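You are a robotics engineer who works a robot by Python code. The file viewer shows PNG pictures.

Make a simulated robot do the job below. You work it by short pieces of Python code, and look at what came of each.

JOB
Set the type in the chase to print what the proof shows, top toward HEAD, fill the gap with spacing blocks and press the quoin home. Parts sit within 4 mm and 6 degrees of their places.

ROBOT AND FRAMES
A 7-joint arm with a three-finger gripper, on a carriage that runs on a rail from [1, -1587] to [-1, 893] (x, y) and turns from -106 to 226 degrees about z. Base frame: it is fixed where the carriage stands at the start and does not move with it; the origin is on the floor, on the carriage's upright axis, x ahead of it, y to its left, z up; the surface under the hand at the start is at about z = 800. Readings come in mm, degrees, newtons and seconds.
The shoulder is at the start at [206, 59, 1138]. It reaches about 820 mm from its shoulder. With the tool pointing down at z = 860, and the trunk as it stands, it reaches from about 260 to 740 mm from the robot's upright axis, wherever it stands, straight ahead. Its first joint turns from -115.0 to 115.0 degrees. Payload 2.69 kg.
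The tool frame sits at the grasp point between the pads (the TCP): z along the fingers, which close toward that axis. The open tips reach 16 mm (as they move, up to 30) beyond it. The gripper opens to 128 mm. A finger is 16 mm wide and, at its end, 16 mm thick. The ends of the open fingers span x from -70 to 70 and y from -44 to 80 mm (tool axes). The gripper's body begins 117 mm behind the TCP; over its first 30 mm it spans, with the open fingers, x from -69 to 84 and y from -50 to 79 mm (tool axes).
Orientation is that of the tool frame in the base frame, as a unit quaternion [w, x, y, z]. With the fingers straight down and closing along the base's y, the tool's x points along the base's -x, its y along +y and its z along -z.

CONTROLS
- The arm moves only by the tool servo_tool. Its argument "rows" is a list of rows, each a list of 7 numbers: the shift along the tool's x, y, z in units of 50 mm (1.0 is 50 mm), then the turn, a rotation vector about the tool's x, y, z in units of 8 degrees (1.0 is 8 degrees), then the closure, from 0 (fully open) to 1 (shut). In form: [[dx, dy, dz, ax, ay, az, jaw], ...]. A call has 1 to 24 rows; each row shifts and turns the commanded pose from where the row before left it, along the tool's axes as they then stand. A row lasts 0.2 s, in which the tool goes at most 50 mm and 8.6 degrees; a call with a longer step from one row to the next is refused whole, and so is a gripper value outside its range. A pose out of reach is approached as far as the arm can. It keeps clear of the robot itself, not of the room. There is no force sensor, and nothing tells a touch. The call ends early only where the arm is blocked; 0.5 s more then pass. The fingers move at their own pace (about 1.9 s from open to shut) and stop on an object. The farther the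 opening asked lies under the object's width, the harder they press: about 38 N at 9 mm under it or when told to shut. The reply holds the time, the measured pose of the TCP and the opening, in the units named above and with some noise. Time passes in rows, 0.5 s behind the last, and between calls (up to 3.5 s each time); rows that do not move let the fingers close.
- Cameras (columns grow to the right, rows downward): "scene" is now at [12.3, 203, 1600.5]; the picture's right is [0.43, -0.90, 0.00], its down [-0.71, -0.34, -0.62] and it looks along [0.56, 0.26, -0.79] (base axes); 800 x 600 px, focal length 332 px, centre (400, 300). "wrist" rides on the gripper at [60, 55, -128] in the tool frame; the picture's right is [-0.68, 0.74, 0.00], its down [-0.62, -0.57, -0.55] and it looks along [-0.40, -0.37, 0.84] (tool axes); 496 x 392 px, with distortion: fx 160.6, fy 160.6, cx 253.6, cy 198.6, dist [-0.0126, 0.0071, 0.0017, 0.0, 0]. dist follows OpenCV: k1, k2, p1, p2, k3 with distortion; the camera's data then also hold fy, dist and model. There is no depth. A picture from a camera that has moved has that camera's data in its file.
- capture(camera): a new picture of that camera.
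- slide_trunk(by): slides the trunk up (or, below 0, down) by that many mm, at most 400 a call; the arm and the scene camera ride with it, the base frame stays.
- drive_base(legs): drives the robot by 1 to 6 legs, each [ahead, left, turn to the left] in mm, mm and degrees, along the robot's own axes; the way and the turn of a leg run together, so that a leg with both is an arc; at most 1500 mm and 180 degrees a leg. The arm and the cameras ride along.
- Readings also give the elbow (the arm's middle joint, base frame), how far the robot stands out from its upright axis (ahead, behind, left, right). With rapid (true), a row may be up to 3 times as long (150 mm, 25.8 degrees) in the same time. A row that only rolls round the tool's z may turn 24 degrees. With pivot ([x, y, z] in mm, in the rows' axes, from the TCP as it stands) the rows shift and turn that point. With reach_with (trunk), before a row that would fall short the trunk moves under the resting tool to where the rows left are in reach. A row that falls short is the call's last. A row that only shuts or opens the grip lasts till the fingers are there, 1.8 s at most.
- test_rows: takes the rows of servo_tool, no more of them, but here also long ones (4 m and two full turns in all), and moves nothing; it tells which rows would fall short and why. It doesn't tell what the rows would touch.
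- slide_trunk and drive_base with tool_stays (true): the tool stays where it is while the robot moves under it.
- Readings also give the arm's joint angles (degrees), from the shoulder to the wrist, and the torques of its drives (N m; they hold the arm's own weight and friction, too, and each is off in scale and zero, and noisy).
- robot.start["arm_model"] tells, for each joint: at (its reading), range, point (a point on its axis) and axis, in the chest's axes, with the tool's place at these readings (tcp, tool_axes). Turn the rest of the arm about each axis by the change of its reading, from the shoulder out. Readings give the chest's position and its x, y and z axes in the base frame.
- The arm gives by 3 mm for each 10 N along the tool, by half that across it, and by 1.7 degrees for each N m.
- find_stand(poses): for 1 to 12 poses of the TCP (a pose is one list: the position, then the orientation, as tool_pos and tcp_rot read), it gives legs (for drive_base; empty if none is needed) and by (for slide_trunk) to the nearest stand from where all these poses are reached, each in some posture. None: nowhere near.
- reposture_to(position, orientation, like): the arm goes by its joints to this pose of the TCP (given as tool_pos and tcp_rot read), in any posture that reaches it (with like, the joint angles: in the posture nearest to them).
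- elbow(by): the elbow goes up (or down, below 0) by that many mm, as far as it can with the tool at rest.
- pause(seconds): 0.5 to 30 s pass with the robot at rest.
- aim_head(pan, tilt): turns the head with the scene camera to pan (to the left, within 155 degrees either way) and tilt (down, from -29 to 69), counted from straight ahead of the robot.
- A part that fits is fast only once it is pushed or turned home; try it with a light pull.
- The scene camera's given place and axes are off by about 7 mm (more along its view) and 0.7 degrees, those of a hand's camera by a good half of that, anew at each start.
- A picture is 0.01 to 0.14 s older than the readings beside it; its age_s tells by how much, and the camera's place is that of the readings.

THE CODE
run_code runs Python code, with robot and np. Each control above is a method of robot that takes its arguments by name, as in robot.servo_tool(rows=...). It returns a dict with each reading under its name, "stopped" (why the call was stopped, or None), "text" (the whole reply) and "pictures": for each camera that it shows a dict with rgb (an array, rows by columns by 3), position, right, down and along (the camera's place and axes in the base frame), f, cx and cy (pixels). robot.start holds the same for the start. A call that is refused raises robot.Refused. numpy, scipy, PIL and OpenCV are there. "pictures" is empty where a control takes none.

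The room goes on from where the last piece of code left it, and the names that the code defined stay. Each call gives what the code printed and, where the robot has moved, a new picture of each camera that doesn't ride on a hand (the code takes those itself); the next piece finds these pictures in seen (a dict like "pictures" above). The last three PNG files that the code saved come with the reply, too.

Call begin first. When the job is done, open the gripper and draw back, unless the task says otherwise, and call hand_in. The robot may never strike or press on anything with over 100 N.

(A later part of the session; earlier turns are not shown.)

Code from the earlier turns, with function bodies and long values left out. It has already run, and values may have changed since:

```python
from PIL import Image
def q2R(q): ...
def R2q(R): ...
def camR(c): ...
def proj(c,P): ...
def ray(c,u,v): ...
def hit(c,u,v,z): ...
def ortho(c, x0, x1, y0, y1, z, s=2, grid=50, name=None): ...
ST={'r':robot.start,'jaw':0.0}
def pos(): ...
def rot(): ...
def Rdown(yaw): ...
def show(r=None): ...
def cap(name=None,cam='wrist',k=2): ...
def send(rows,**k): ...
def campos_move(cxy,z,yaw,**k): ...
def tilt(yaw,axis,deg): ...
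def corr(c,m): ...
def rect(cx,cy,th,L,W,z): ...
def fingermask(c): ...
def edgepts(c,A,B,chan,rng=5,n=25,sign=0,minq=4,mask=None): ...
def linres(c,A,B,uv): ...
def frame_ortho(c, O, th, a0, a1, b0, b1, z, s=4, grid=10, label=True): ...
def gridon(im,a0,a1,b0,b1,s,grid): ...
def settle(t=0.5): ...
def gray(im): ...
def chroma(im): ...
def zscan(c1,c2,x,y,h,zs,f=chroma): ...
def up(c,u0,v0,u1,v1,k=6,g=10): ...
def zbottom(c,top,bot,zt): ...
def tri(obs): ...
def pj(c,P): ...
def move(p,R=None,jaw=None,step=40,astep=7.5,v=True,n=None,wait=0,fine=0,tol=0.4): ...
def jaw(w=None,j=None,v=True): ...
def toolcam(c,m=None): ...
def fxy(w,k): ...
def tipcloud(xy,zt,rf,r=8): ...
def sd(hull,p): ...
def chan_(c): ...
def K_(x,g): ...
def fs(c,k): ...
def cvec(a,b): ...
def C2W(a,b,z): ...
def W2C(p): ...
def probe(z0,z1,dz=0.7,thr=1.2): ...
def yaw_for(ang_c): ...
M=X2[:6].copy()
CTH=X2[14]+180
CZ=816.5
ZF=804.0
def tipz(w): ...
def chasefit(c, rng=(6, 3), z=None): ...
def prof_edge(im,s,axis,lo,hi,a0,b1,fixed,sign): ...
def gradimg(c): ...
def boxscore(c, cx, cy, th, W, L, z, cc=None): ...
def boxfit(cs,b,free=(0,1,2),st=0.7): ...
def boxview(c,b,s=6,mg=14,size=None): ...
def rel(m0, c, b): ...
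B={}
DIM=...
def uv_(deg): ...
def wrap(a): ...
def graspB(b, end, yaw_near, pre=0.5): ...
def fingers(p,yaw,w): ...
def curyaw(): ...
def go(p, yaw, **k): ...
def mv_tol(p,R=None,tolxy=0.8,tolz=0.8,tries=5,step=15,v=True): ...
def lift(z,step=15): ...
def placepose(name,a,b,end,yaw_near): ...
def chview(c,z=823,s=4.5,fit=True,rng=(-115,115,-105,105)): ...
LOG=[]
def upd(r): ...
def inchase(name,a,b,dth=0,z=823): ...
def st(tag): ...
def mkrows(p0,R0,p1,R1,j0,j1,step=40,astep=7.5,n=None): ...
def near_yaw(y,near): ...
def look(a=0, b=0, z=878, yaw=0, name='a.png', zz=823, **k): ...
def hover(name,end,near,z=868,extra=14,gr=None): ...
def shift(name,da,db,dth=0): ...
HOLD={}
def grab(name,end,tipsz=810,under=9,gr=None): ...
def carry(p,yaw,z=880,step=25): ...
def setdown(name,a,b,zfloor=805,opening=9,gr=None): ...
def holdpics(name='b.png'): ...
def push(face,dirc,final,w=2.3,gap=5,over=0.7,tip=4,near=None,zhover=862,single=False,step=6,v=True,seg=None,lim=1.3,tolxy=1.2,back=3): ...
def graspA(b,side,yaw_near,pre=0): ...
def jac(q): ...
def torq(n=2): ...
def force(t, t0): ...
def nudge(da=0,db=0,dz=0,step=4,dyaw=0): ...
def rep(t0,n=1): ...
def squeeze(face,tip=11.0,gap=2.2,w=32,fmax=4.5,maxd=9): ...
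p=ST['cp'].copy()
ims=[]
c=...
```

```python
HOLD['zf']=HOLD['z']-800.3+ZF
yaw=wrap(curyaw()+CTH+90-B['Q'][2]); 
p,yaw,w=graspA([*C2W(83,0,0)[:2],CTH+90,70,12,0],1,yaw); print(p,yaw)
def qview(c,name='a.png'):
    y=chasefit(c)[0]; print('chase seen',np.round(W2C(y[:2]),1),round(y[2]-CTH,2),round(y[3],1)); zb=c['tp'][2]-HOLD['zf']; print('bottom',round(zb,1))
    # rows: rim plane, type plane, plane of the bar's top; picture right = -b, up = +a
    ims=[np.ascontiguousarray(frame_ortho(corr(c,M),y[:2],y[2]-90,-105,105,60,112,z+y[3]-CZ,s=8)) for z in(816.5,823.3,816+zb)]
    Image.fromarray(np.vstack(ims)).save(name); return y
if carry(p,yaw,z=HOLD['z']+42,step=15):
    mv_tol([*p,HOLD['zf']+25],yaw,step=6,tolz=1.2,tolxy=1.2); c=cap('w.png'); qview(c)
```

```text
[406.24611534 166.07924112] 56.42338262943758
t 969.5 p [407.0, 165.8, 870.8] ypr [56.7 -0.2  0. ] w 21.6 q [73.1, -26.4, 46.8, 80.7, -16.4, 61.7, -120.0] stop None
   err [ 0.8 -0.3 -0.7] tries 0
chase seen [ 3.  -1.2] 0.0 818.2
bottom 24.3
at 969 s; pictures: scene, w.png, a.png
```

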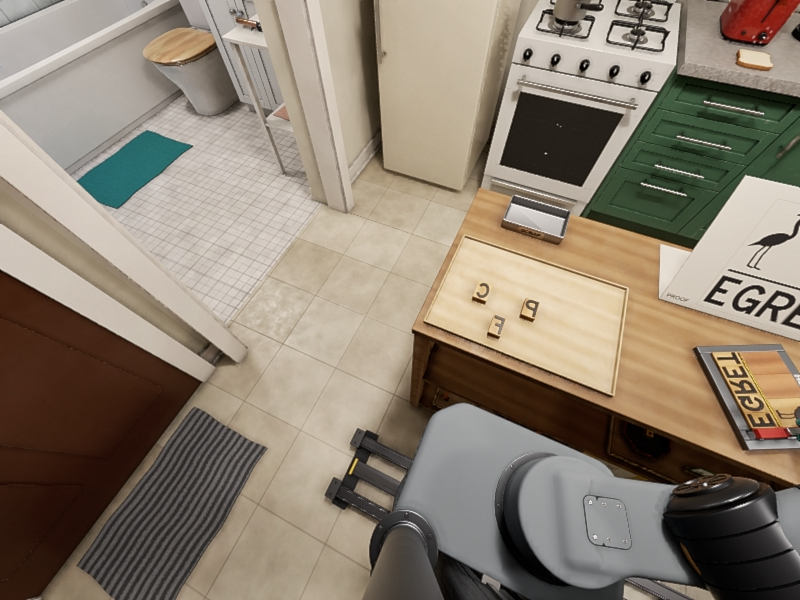

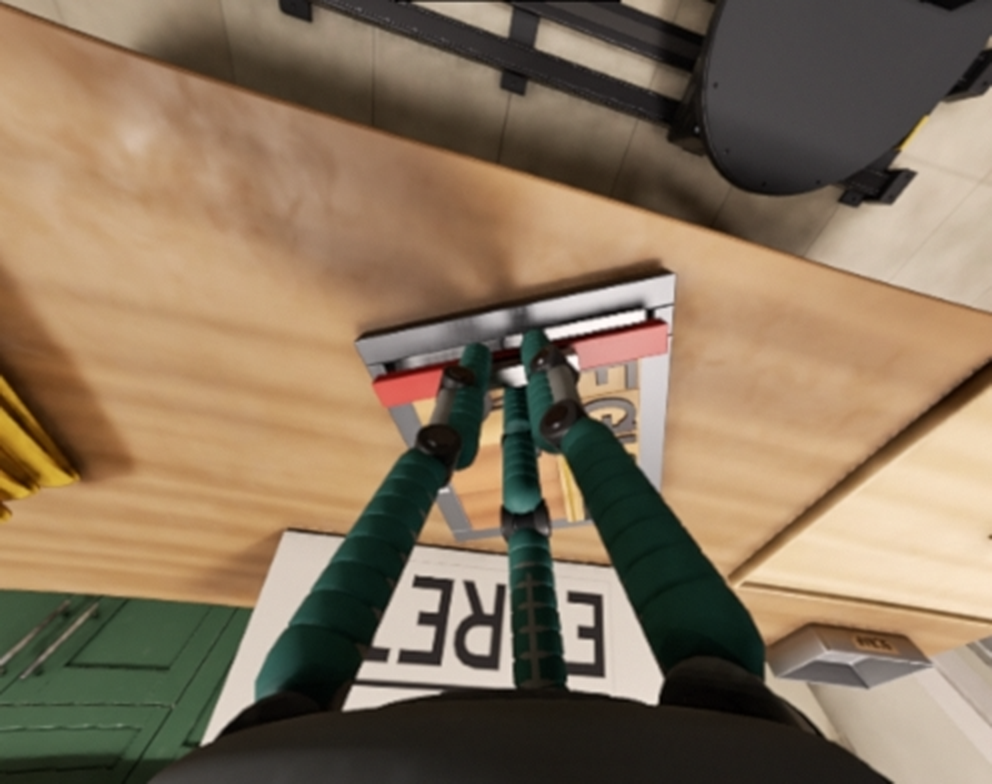

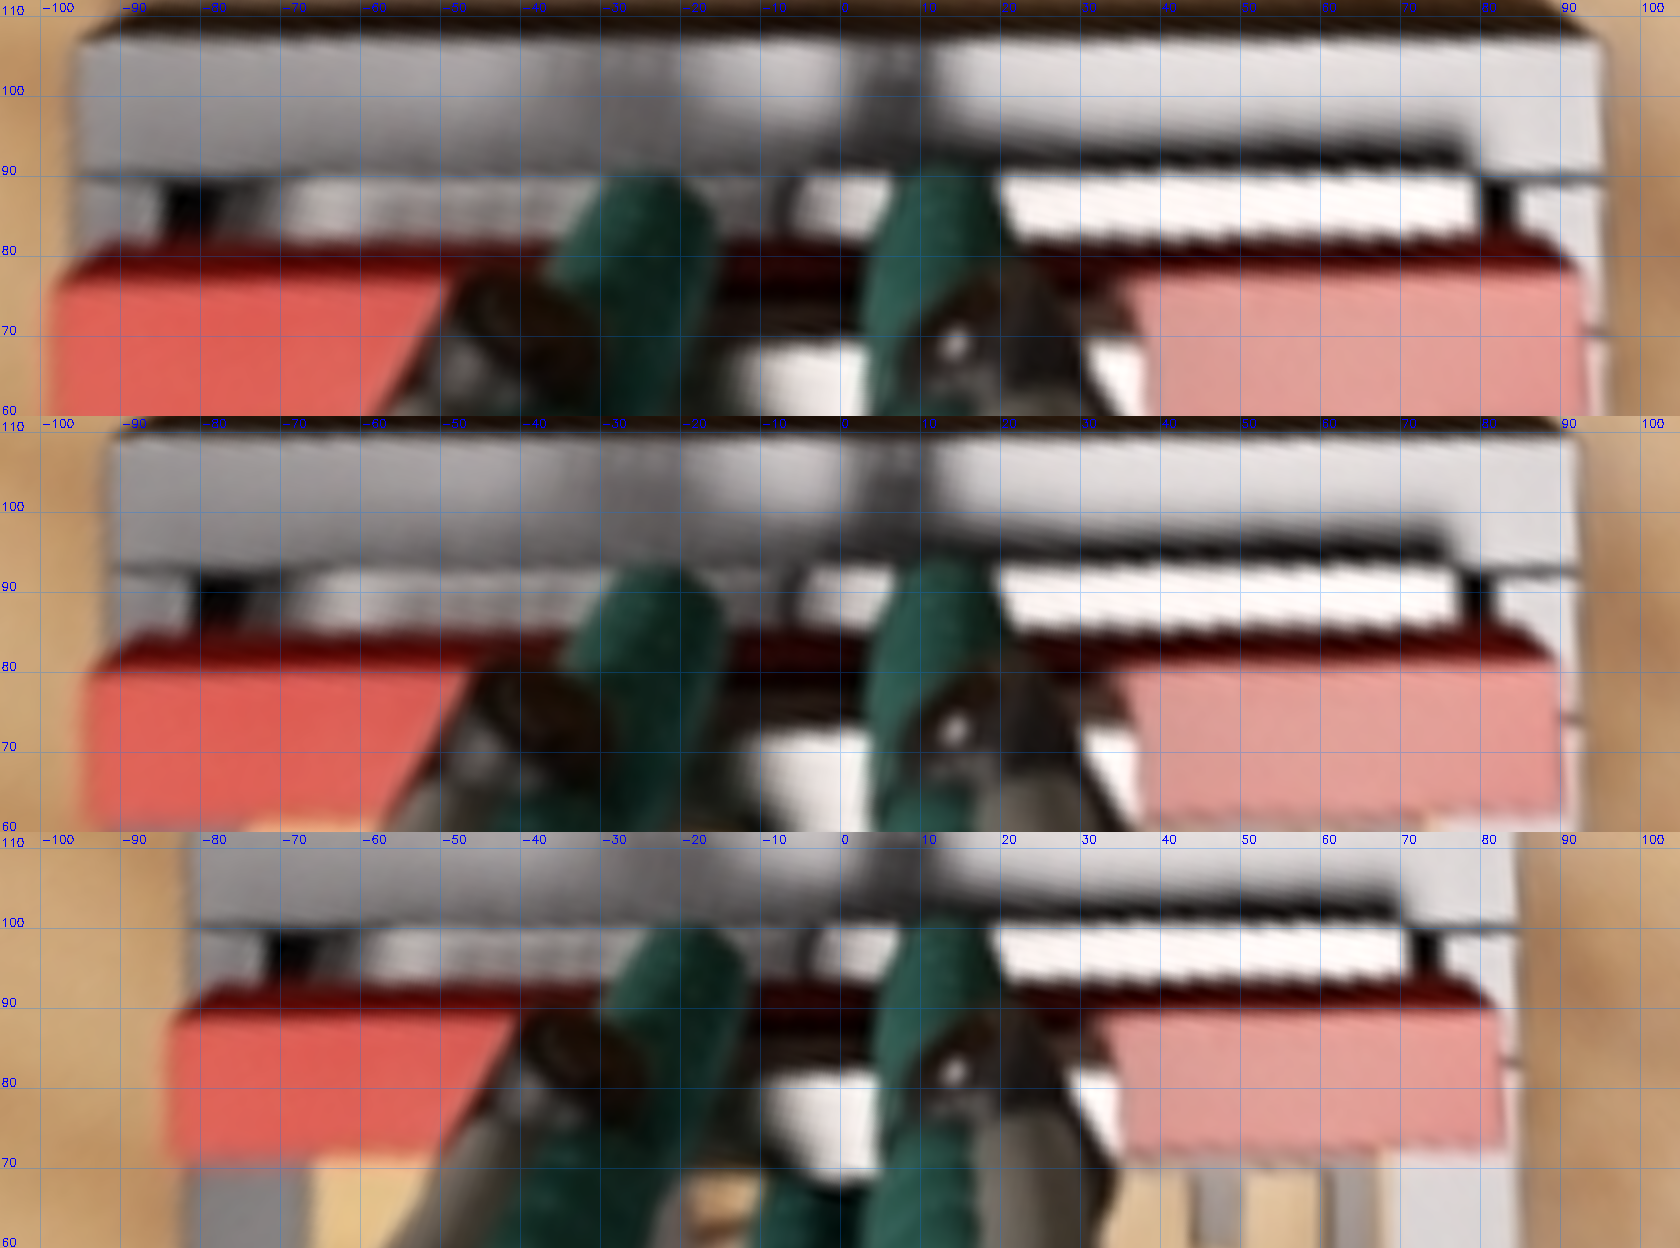

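```python
nudge(da=2.2,db=-0.4,dyaw=-0.3); T0=torq(3); nudge(dz=-4); F=rep(T0)
for i in range(3):
    nudge(dz=-1.4); F=rep(T0)
    if F[2]>3: break
if F[2]<=3:
    T0=torq(3)
    for i in range(8):
        nudge(da=-0.7); F=rep(T0)
        if F[0]>1.2: break
c=cap(); qview(c)
```

```text
ab [88.7  1.8] bottom 20.8 F [-0.1  0.   0.1] w 21.6
ab [89.2  0.8] bottom 17.8 F [-0.1  0.  -0.4] w 21.6
ab [89.1  0.8] bottom 16.9 F [-0.   0.1 -0.2] w 21.6
ab [90.2  1.9] bottom 15.1 F [-0.1  0.   0.3] w 21.6
ab [87.1  0.1] bottom 14.9 F [ 0.1 -0.1  0.2] w 21.6
ab [87.3  0.2] bottom 14.9 F [-0.  -0.1 -0.2] w 21.6
ab [87.6  0.6] bottom 15.6 F [-0.1 -0.   0.2] w 21.6
ab [85.3 -0.4] bottom 15.8 F [ 0.4 -0.  -0.2] w 21.6
ab [85.2 -0.4] bottom 15.8 F [ 0.5 -0.1  0.4] w 21.6
ab [84.7 -0.4] bottom 15.5 F [ 1.6 -0.2 -0. ] w 21.6
chase seen [ 3.1 -0.8] -0.09 816.6
bottom 15.5
at 983 s; pictures: scene, a.png
```

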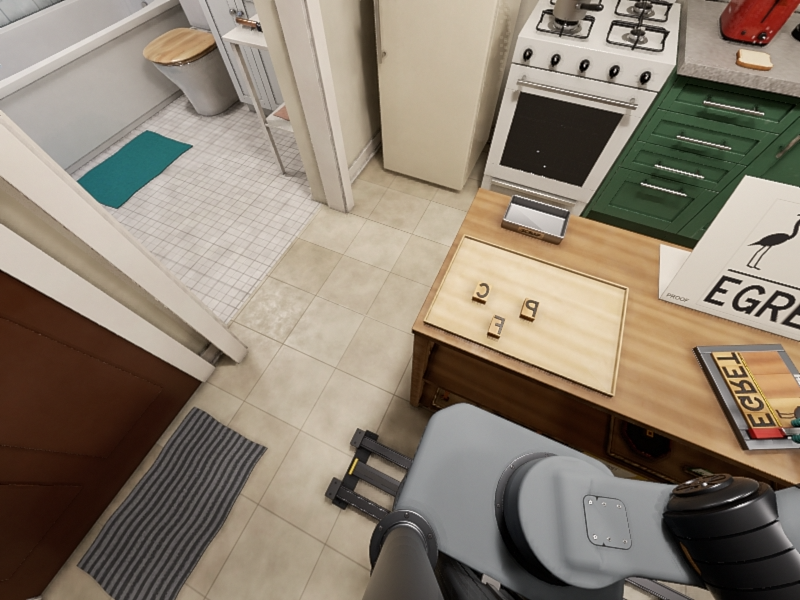

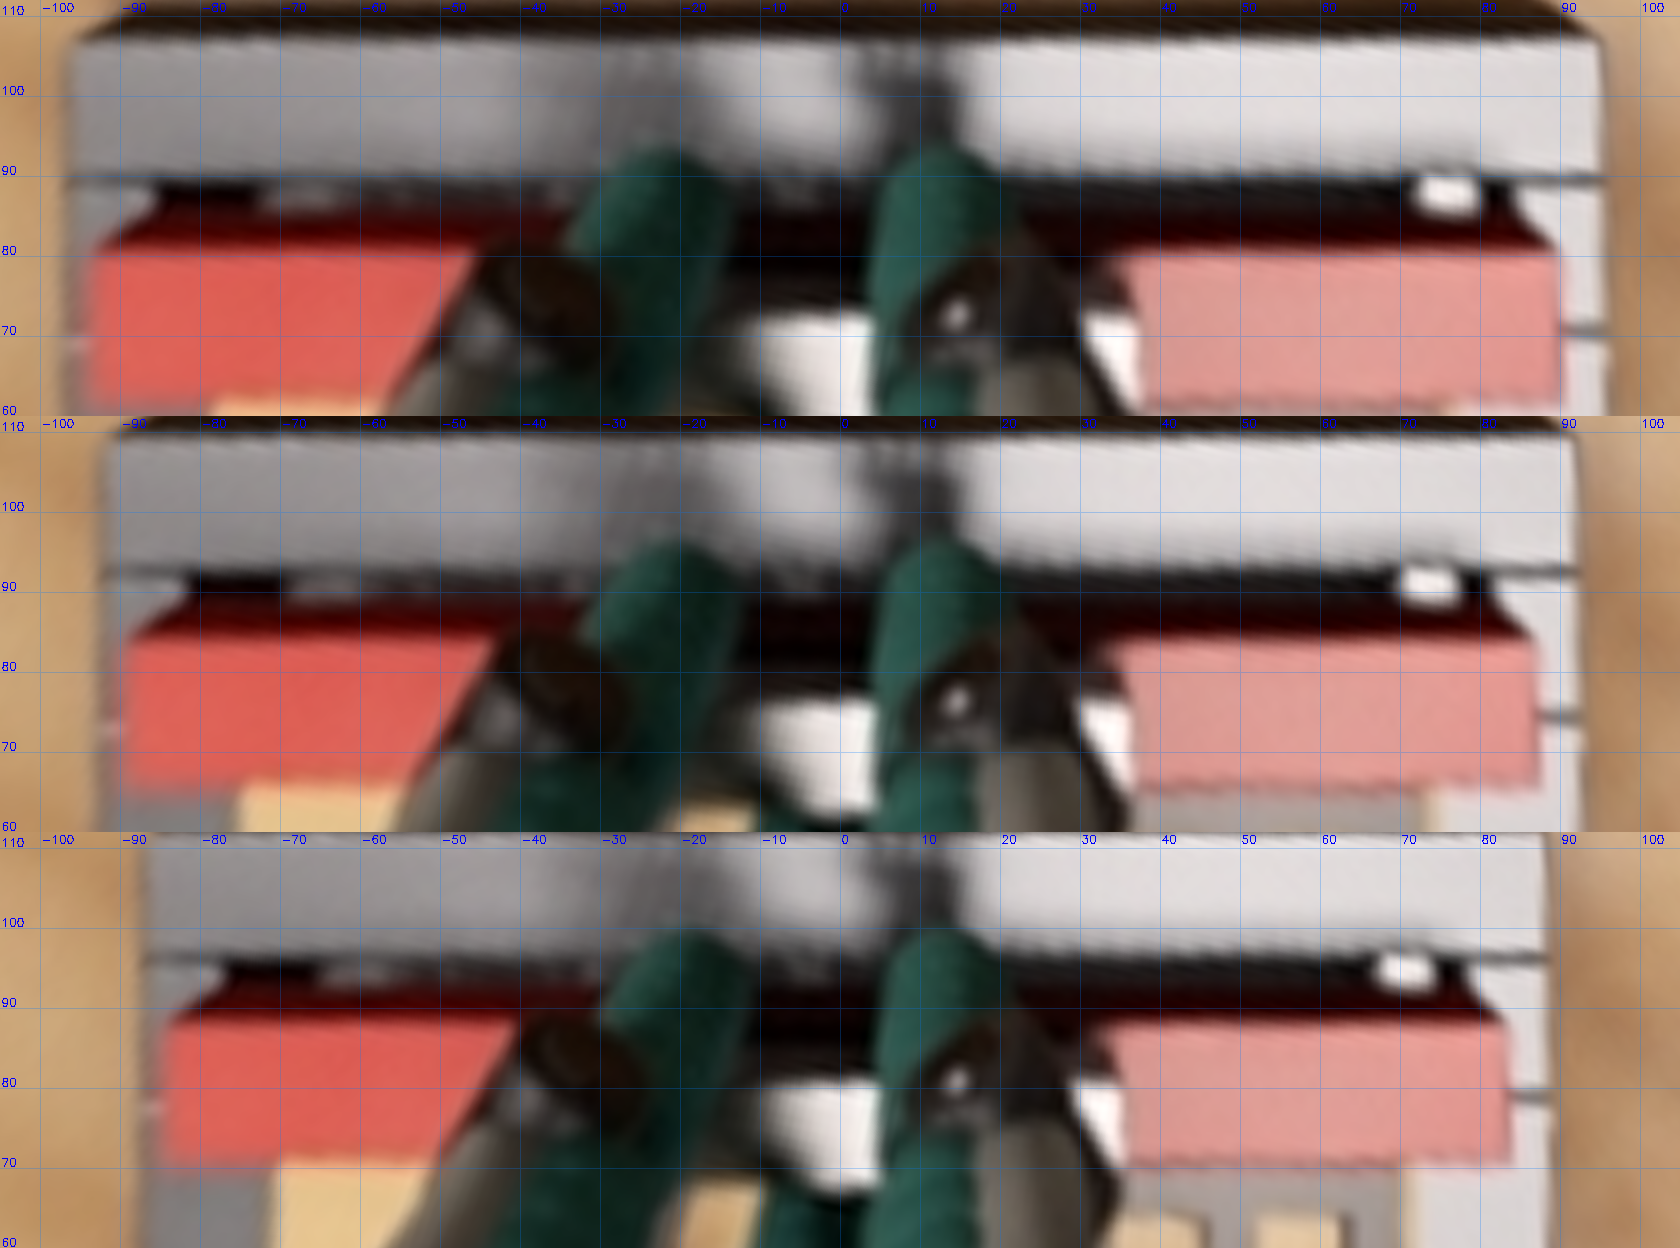

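```python
for i in range(9):
    nudge(dz=-1.0); F=rep(T0)
    if F[2]>6: break
c=cap(); qview(c)
```

```text
ab [84.7 -0.4] bottom 15.5 F [ 1.7 -0.  -0.3] w 21.6
ab [85.9  0.5] bottom 14.4 F [ 0.8  0.  -0.1] w 21.6
ab [85.4  1.4] bottom 11.3 F [ 0.2  0.  -0.6] w 21.6
ab [85.4  1.4] bottom 10.9 F [ 0.3 -0.2  0.4] w 21.6
ab [85.1 -0.1] bottom 10.1 F [0.6 0.1 1. ] w 21.6
ab [85.2 -0. ] bottom 9.9 F [ 0.7 -0.1  3. ] w 21.6
ab [85.2 -0. ] bottom 9.8 F [ 1.9 -0.3  5.2] w 21.6
ab [85.6  0.3] bottom 8.3 F [ 1.9 -0.5  4.2] w 21.6
ab [85.7  0.3] bottom 8.2 F [ 1.9 -0.2  5.6] w 21.6
chase seen [ 2.4 -1.5] -0.03 817.4
bottom 8.2
at 991 s; pictures: scene, a.png
```

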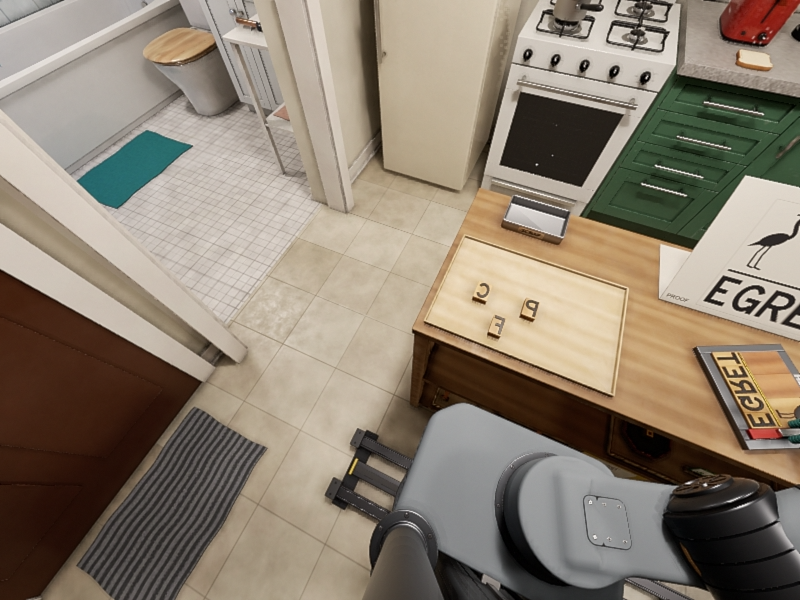

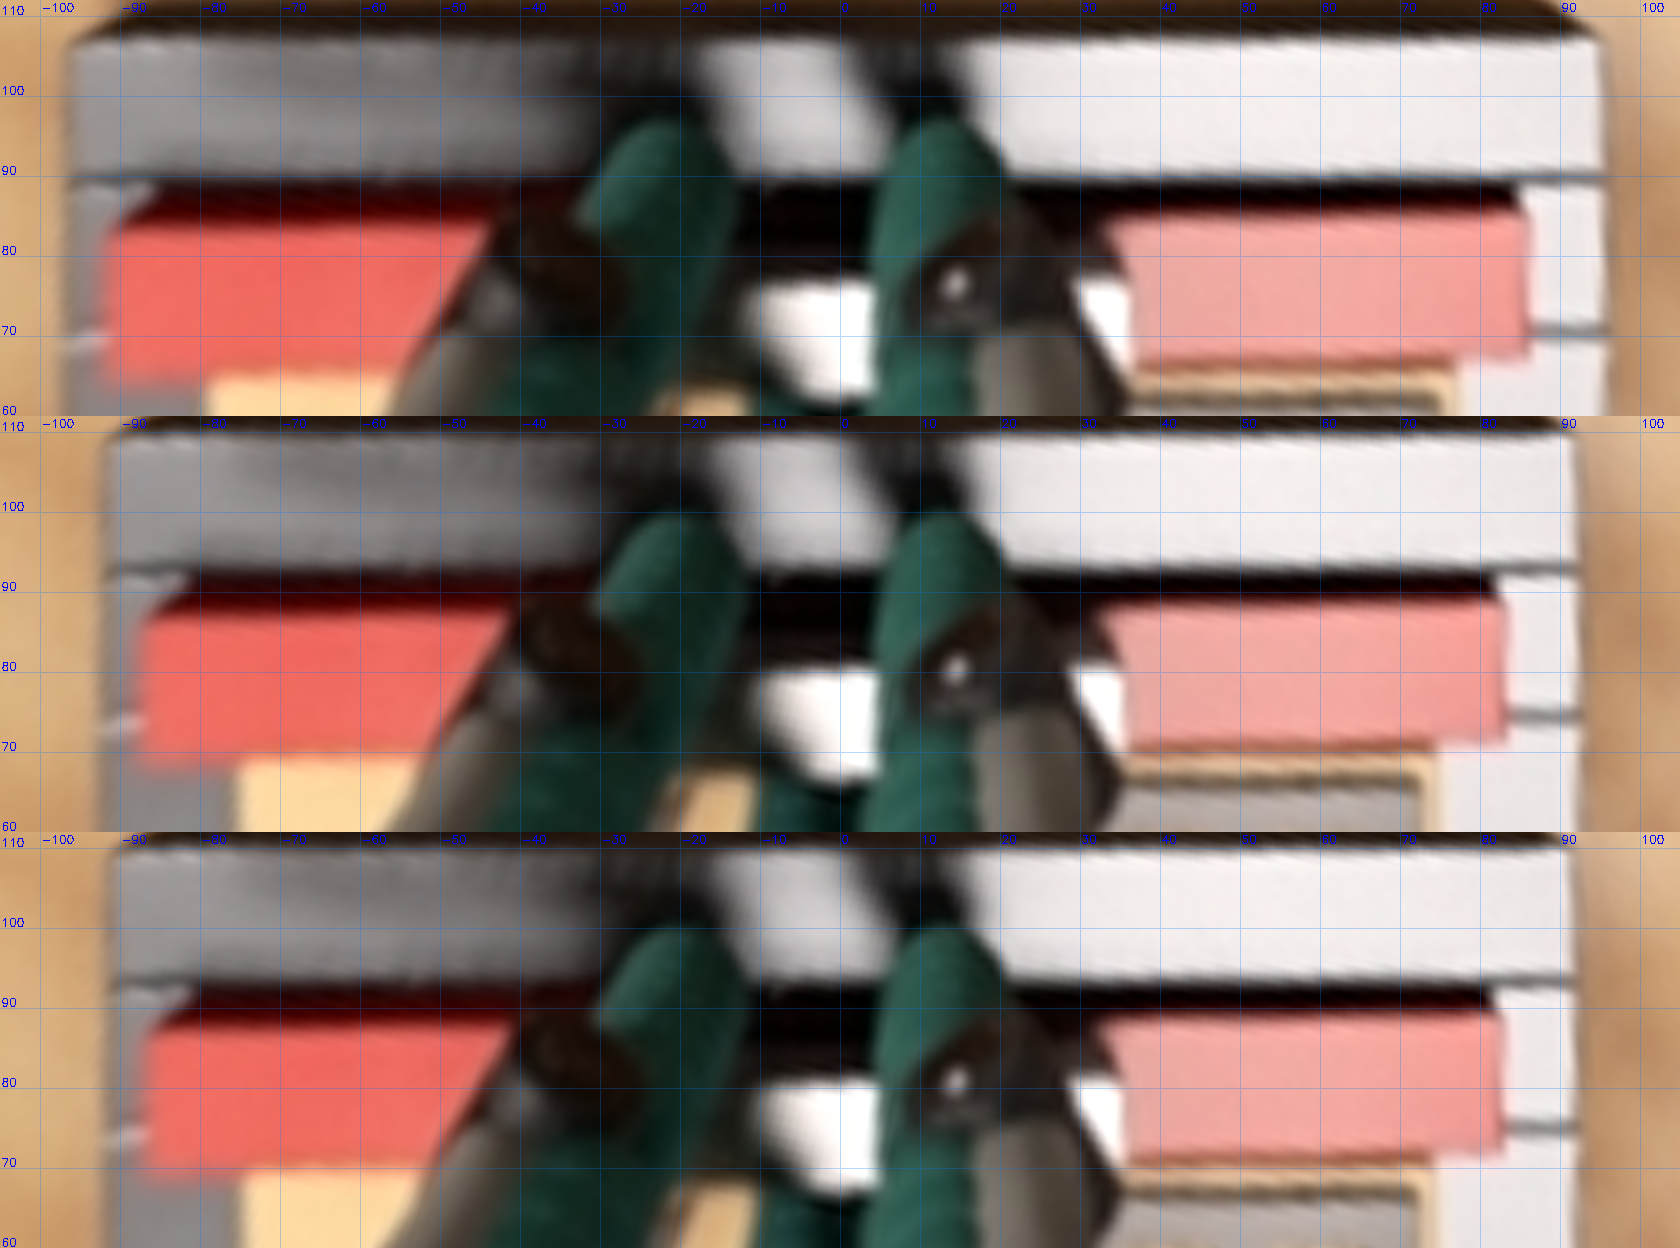

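```python
for i in range(3):
    nudge(db=-0.7); F=rep(T0)
    if F[1]>3: break
print('-- a')
for i in range(2):
    nudge(da=-0.6); F=rep(T0)
    if F[0]>5: break
c=cap(); qview(c)
```

```text
ab [85.7  0.3] bottom 8.2 F [ 1.9 -0.3  5.7] w 21.6
ab [85.8  0.1] bottom 8.1 F [1.7 1.1 4.7] w 21.6
ab [85.8  0. ] bottom 8.0 F [1.5 2.4 5.3] w 21.6
-- a
ab [85.8 -0.1] bottom 8.0 F [1.5 2.4 4.6] w 21.6
ab [85.7 -0. ] bottom 8.0 F [2.8 1.  5.5] w 21.6
chase seen [ 2.4 -1.5] -0.07 817.4
bottom 8.0
at 995 s; pictures: scene, a.png
```

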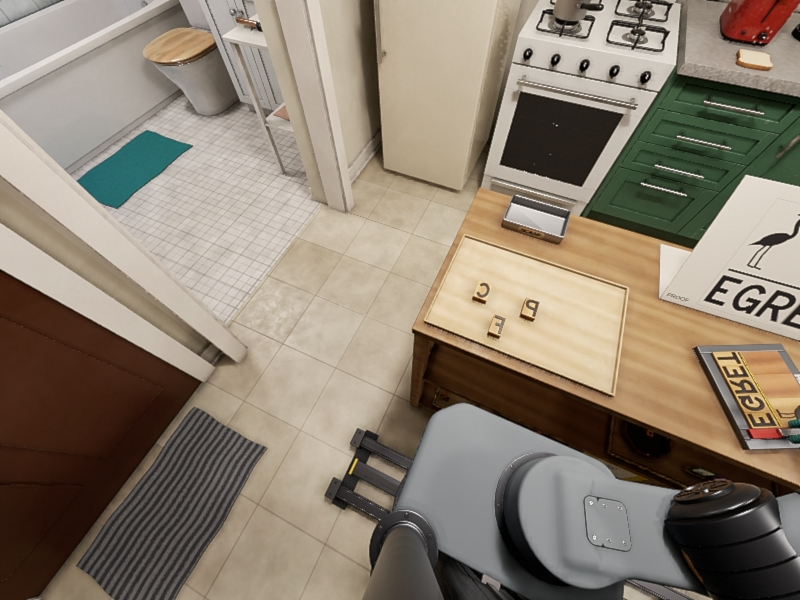

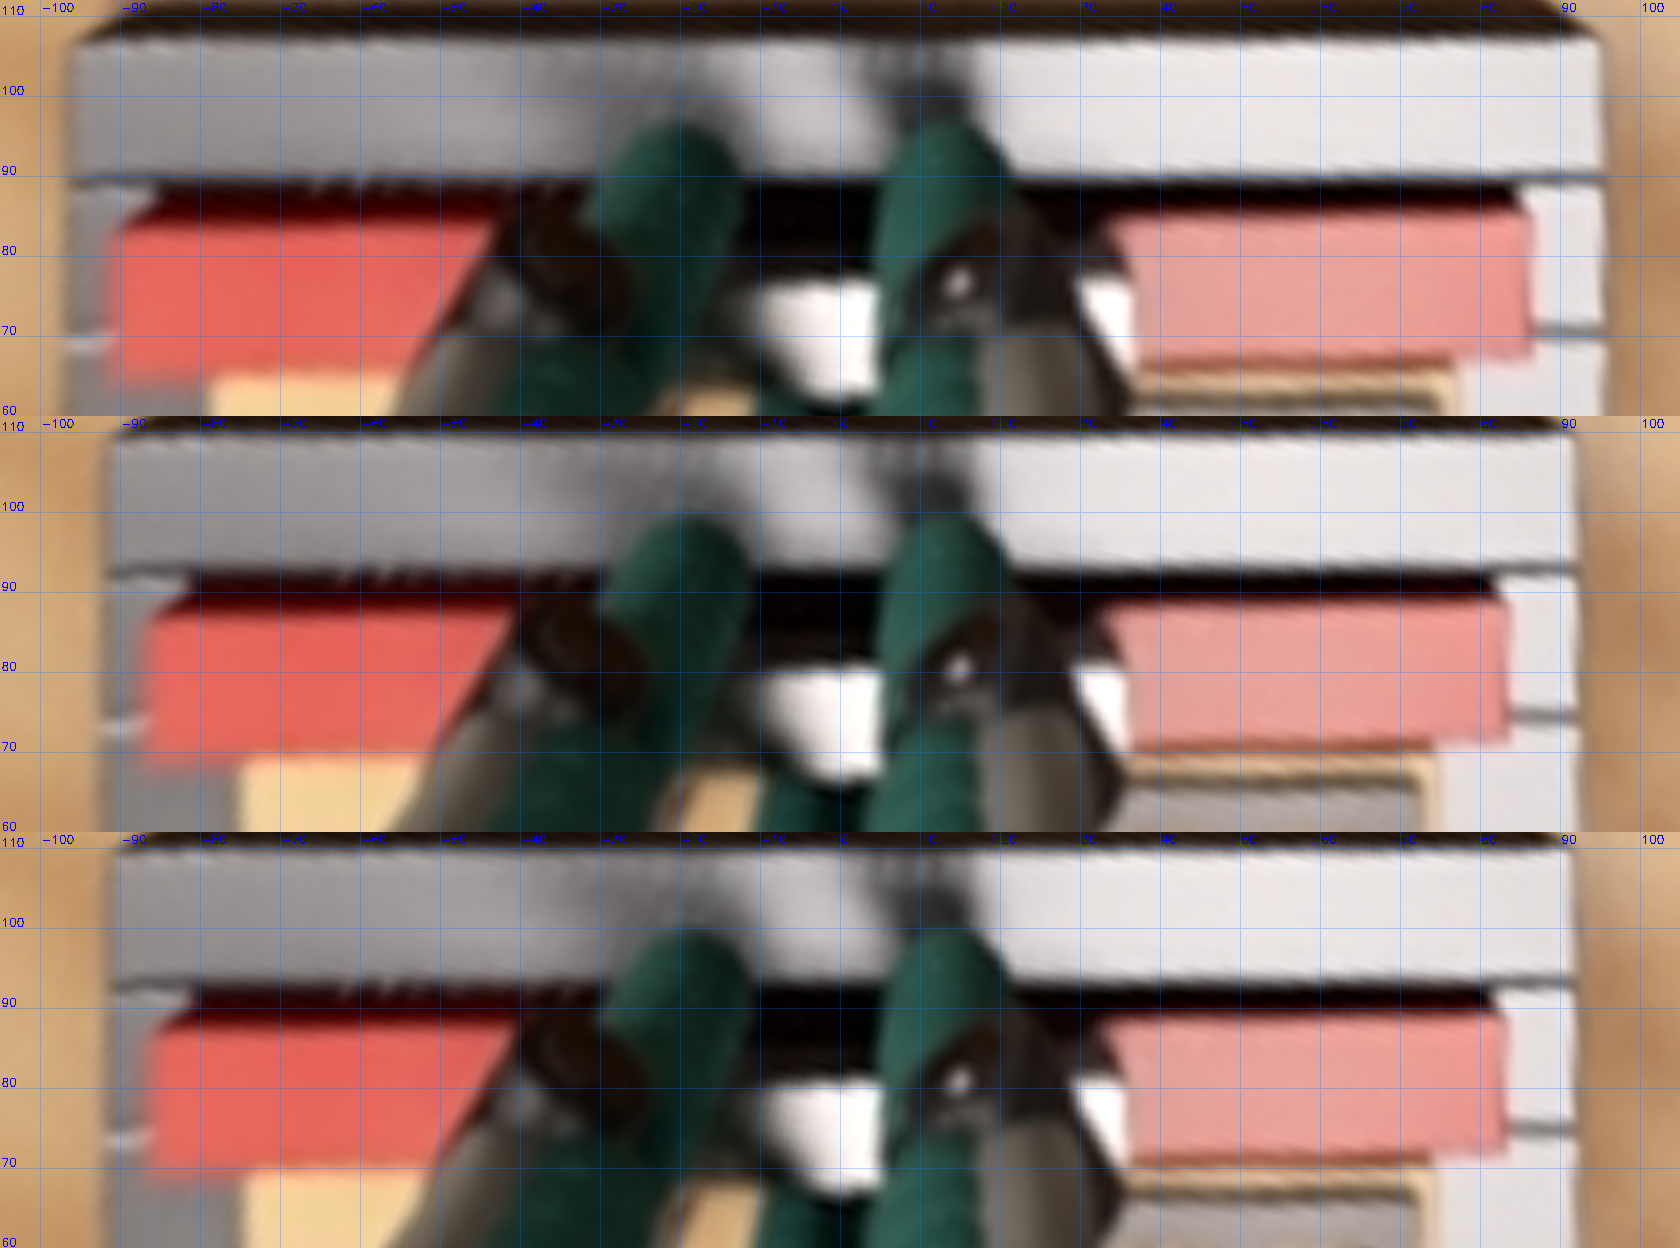

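```python
nudge(da=1.5,db=1.0,dz=1.3); F=rep(T0)
jaw(32); settle(); lift(880,8)
QL=[look(80,70,name=None,yaw=-30,z=868),look(80,0,name=None,yaw=-110,z=868),look(80,-70,name=None,yaw=150-360+60,z=868)]
ims=[]
for c in QL:
    y=chasefit(c)[0]; print(np.round(W2C(y[:2]),1),round(y[2]-CTH,2),round(y[3],1))
    ims.append(frame_ortho(corr(c,M),y[:2],y[2]-90,-105,105,60,112,y[3]+6,s=8))
Image.fromarray(np.vstack(ims)).save('a.png')
```

```text
ab [85.6  0. ] bottom 9.5 F [0.1 0.8 3.1] w 21.6
t 996.8 p [407.8, 166.9, 856.5] ypr [56.2 -0.4 -0.2] w 32.1 q [75.5, -29.3, 48.4, 80.9, -15.3, 59.3, -118.3] stop None
[ 0.1 -1.2] -0.02 815.8
[ 0.7 -3. ] 0.06 816.4
[0. 0.] 0.0 816.5
at 1011 s; pictures: scene, a.png
```

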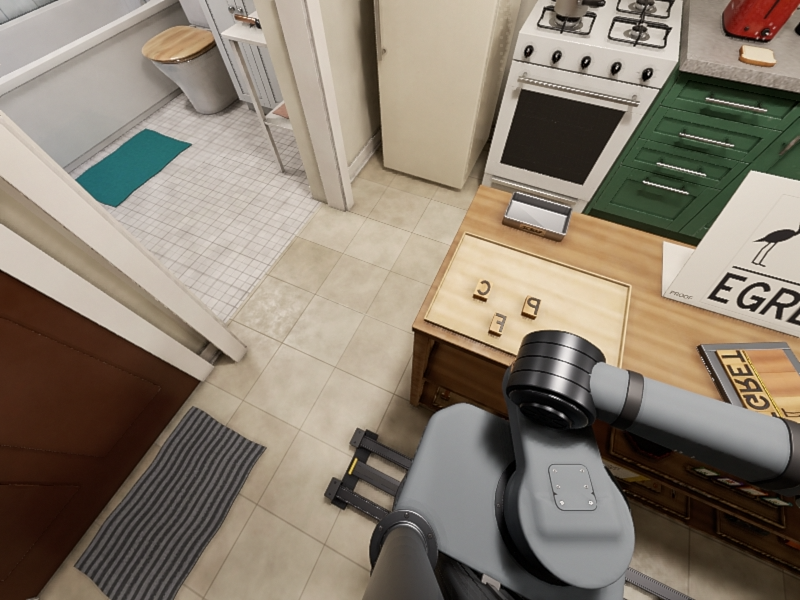

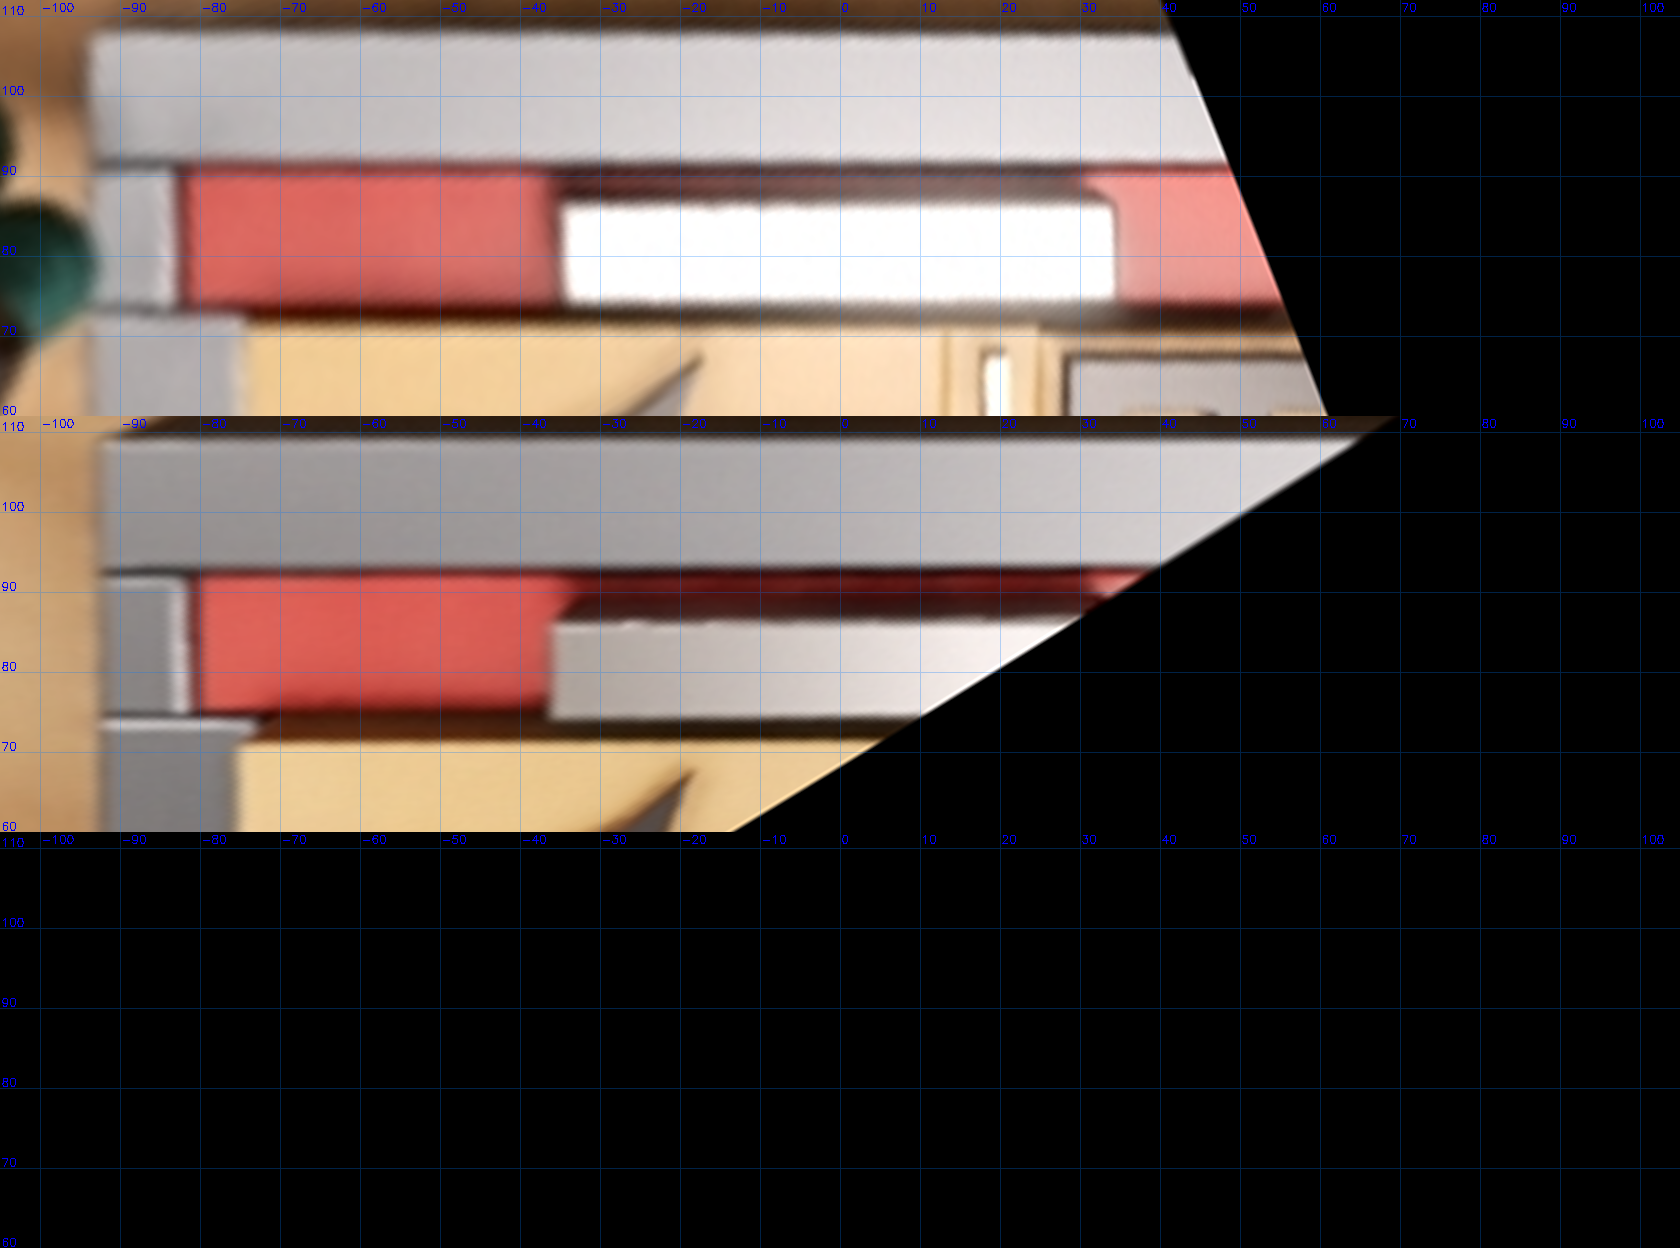

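```python
r=settle(); print(r['text']); print(ST['cp'],curyaw()); show()
for l in LOG[-14:]: print(l)
for c in QL: print(c['tp'],W2C(c['position']))
Image.fromarray(np.hstack([c['rgb'] for c in QL])).save('a.png')
robot.aim_head(pan=-45,tilt=55)
```

```text
t: 1011.0
tool_pos: [188.3, 180.4, 870.6]
tcp_rot: [0.003, 0.863, 0.506, 0.004]
gripper_width: 2.1
joint angles: [-24.4, 116.4, 72.0, 23.1, -31.5, 102.5, -4.6]
joint torques: [-1.41, -0.37, -18.16, -6.11, -0.01, 0.1, 0.11]
elbow: [193.3, 414.7, 1134.4]
trunk travel left (down, up): [-698.0, 292.0]
robot x, y, heading: [-3.8, 636.8, 0.3]
stands out: [286.0, 218.0, 469.0, 2431.0]
chest position: [-1.1, 634.0, 1080.8]
chest axes: [[1.0, 0.0032, 0.0], [-0.0032, 1.0, 0.0], [0.0, 0.0, 1.0]]
head pan, tilt: [25.1, 59.9]
[299.67540375 249.10224656 868.        ] -150.0
t 1011.0 p [188.3, 180.4, 870.6] ypr [-119.2    0.2    0.5] w 2.1 q [-24.4, 116.4, 72.0, 23.1, -31.5, 102.5, -4.6] stop None
(995.7, [408.1, 167.1, 856.2], 21.6, [-1.72, -0.6, -14.34, -5.35, 0.21, 0.56, 0.03])
(996.2, [408.1, 167.0, 856.0], 21.6, [-1.59, -0.4, -13.92, -5.1, -0.01, 0.33, 0.1])
(996.8, [407.8, 166.9, 856.5], 32.1, [-1.82, -0.35, -13.33, -5.03, 0.04, 0.17, 0.14])
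(997.3, [407.8, 166.9, 856.5], 32.1, [-1.55, -0.55, -13.65, -4.89, 0.02, 0.13, 0.12])
(998.7, [408.1, 167.5, 878.1], 32.1, [-1.58, -0.04, -14.89, -6.07, -0.17, 0.18, 0.11])
(998.9, [408.1, 167.4, 877.9], 32.1, [-1.68, -0.2, -15.53, -6.14, -0.13, 0.19, 0.1])
(999.7, [408.2, 167.4, 878.2], 2.1, [-1.38, -0.17, -15.02, -5.76, -0.02, 0.07, 0.14])
(1002.2, [448.0, 78.3, 870.7], 2.1, [-1.08, -0.55, -18.25, -6.4, 0.02, 0.1, 0.11])
(1003.2, [448.0, 78.2, 870.6], 2.1, [-1.51, -0.36, -18.36, -6.28, -0.05, 0.09, 0.13])
(1006.4, [283.3, 99.5, 870.0], 2.1, [-0.72, -0.58, -18.18, -6.76, -0.11, -0.01, 0.17])
(1007.4, [283.1, 99.1, 869.8], 2.1, [-1.21, -0.47, -18.04, -6.48, 0.0, 0.11, 0.12])
(1009.5, [188.0, 180.7, 870.9], 2.1, [-0.98, -0.88, -17.94, -6.02, -0.11, 0.19, 0.1])
(1010.5, [188.3, 180.4, 870.6], 2.1, [-1.18, -0.42, -18.07, -6.6, 0.01, 0.09, 0.13])
(1011.0, [188.3, 180.4, 870.6], 2.1, [-1.41, -0.37, -18.16, -6.11, -0.01, 0.1, 0.11])
[448.   78.2 870.6] [118.54005304  24.72341226]
[283.1  99.1 869.8] [160.72838743 -35.9935083 ]
[188.3 180.4 870.6] [197.46117494 -96.90280416]
at 1013 s; pictures: scene, a.png
```

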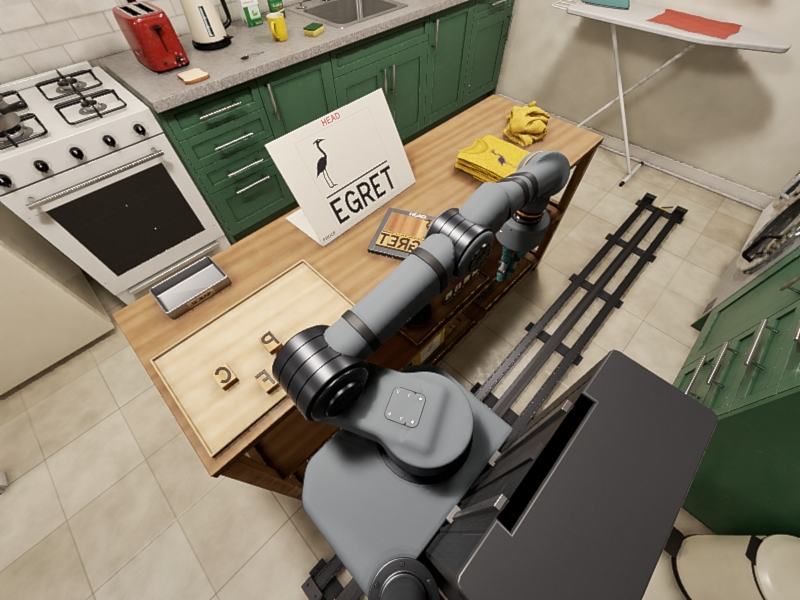

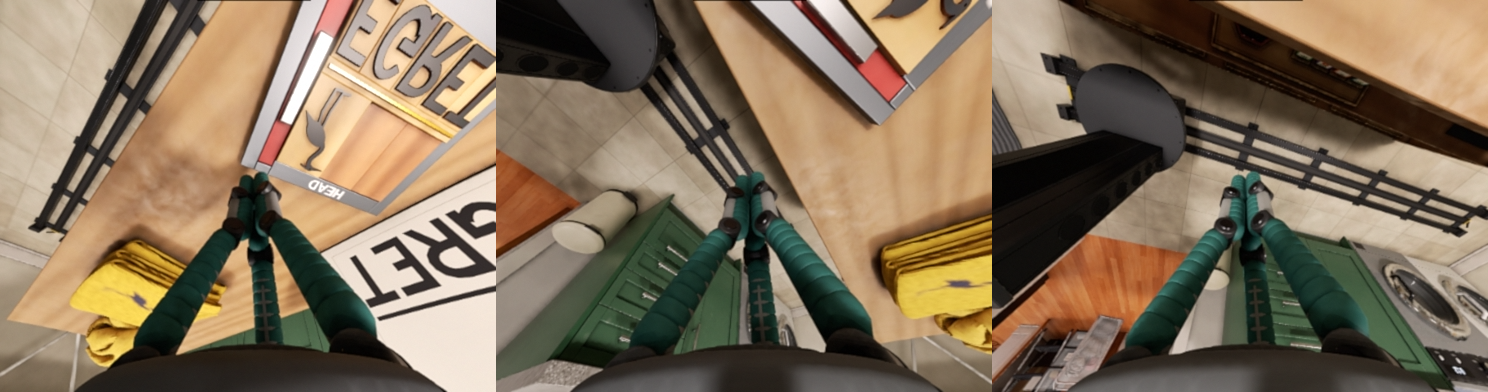

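```python
_move=move
def move(p,R=None,**k):
    r=_move(p,R,**k)
    if np.linalg.norm(pos()-ST['cp'])>12:
        print('FELL SHORT',np.round(pos()-ST['cp'],1)); ST['cp']=pos(); ST['cR']=rot(); raise RuntimeError('pose not reached')
    return r
ST['cp']=pos(); ST['cR']=rot()
move([260,280,920],-90,step=25); move([420,420,930],-30,step=25)
r=upd(robot.drive_base(legs=[[0,-330,0]])); settle(1); ST['cp']=pos(); ST['cR']=rot(); print(r['robot x, y, heading'],r['stopped']); show()
robot.aim_head(pan=-15,tilt=58)
QL=[look(80,0,name=None,yaw=-110,z=868),look(10,0,name=None,yaw=-110,z=880)]
ims=[]
for c in QL:
    y=chasefit(c)[0]; print(np.round(W2C(y[:2]),1),round(y[2]-CTH,2),round(y[3],1))
    ims.append(frame_ortho(corr(c,M),y[:2],y[2]-90,-105,105,55,112,y[3],s=8))
Image.fromarray(np.vstack(ims)).save('a.png')
```

```text
t 1014.9 p [260.1, 279.9, 917.6] ypr [-89.8   0.1  -0.2] w 2.1 q [-58.8, 135.2, 61.3, 36.6, -30.5, 98.9, -16.7] stop None
   err [ 0.1 -0.1 -2.4]
t 1017.6 p [418.7, 420.1, 927.8] ypr [-29.9   0.2  -0.1] w 2.1 q [-65.0, 115.6, 46.9, 64.4, -23.5, 81.8, -43.9] stop None
   err [-1.3  0.1 -2.2]
[3.6, 300.3, 0.4] None
t 1021.1 p [420.1, 89.0, 928.0] ypr [-29.9   0.3   0.1] w 2.1 q [-65.0, 115.7, 46.9, 64.4, -23.4, 81.7, -43.9] stop None
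[-0.3 -0.6] -0.01 816.6
[-0.7  0.3] -0.15 815.4
at 1029 s; pictures: scene, a.png
```

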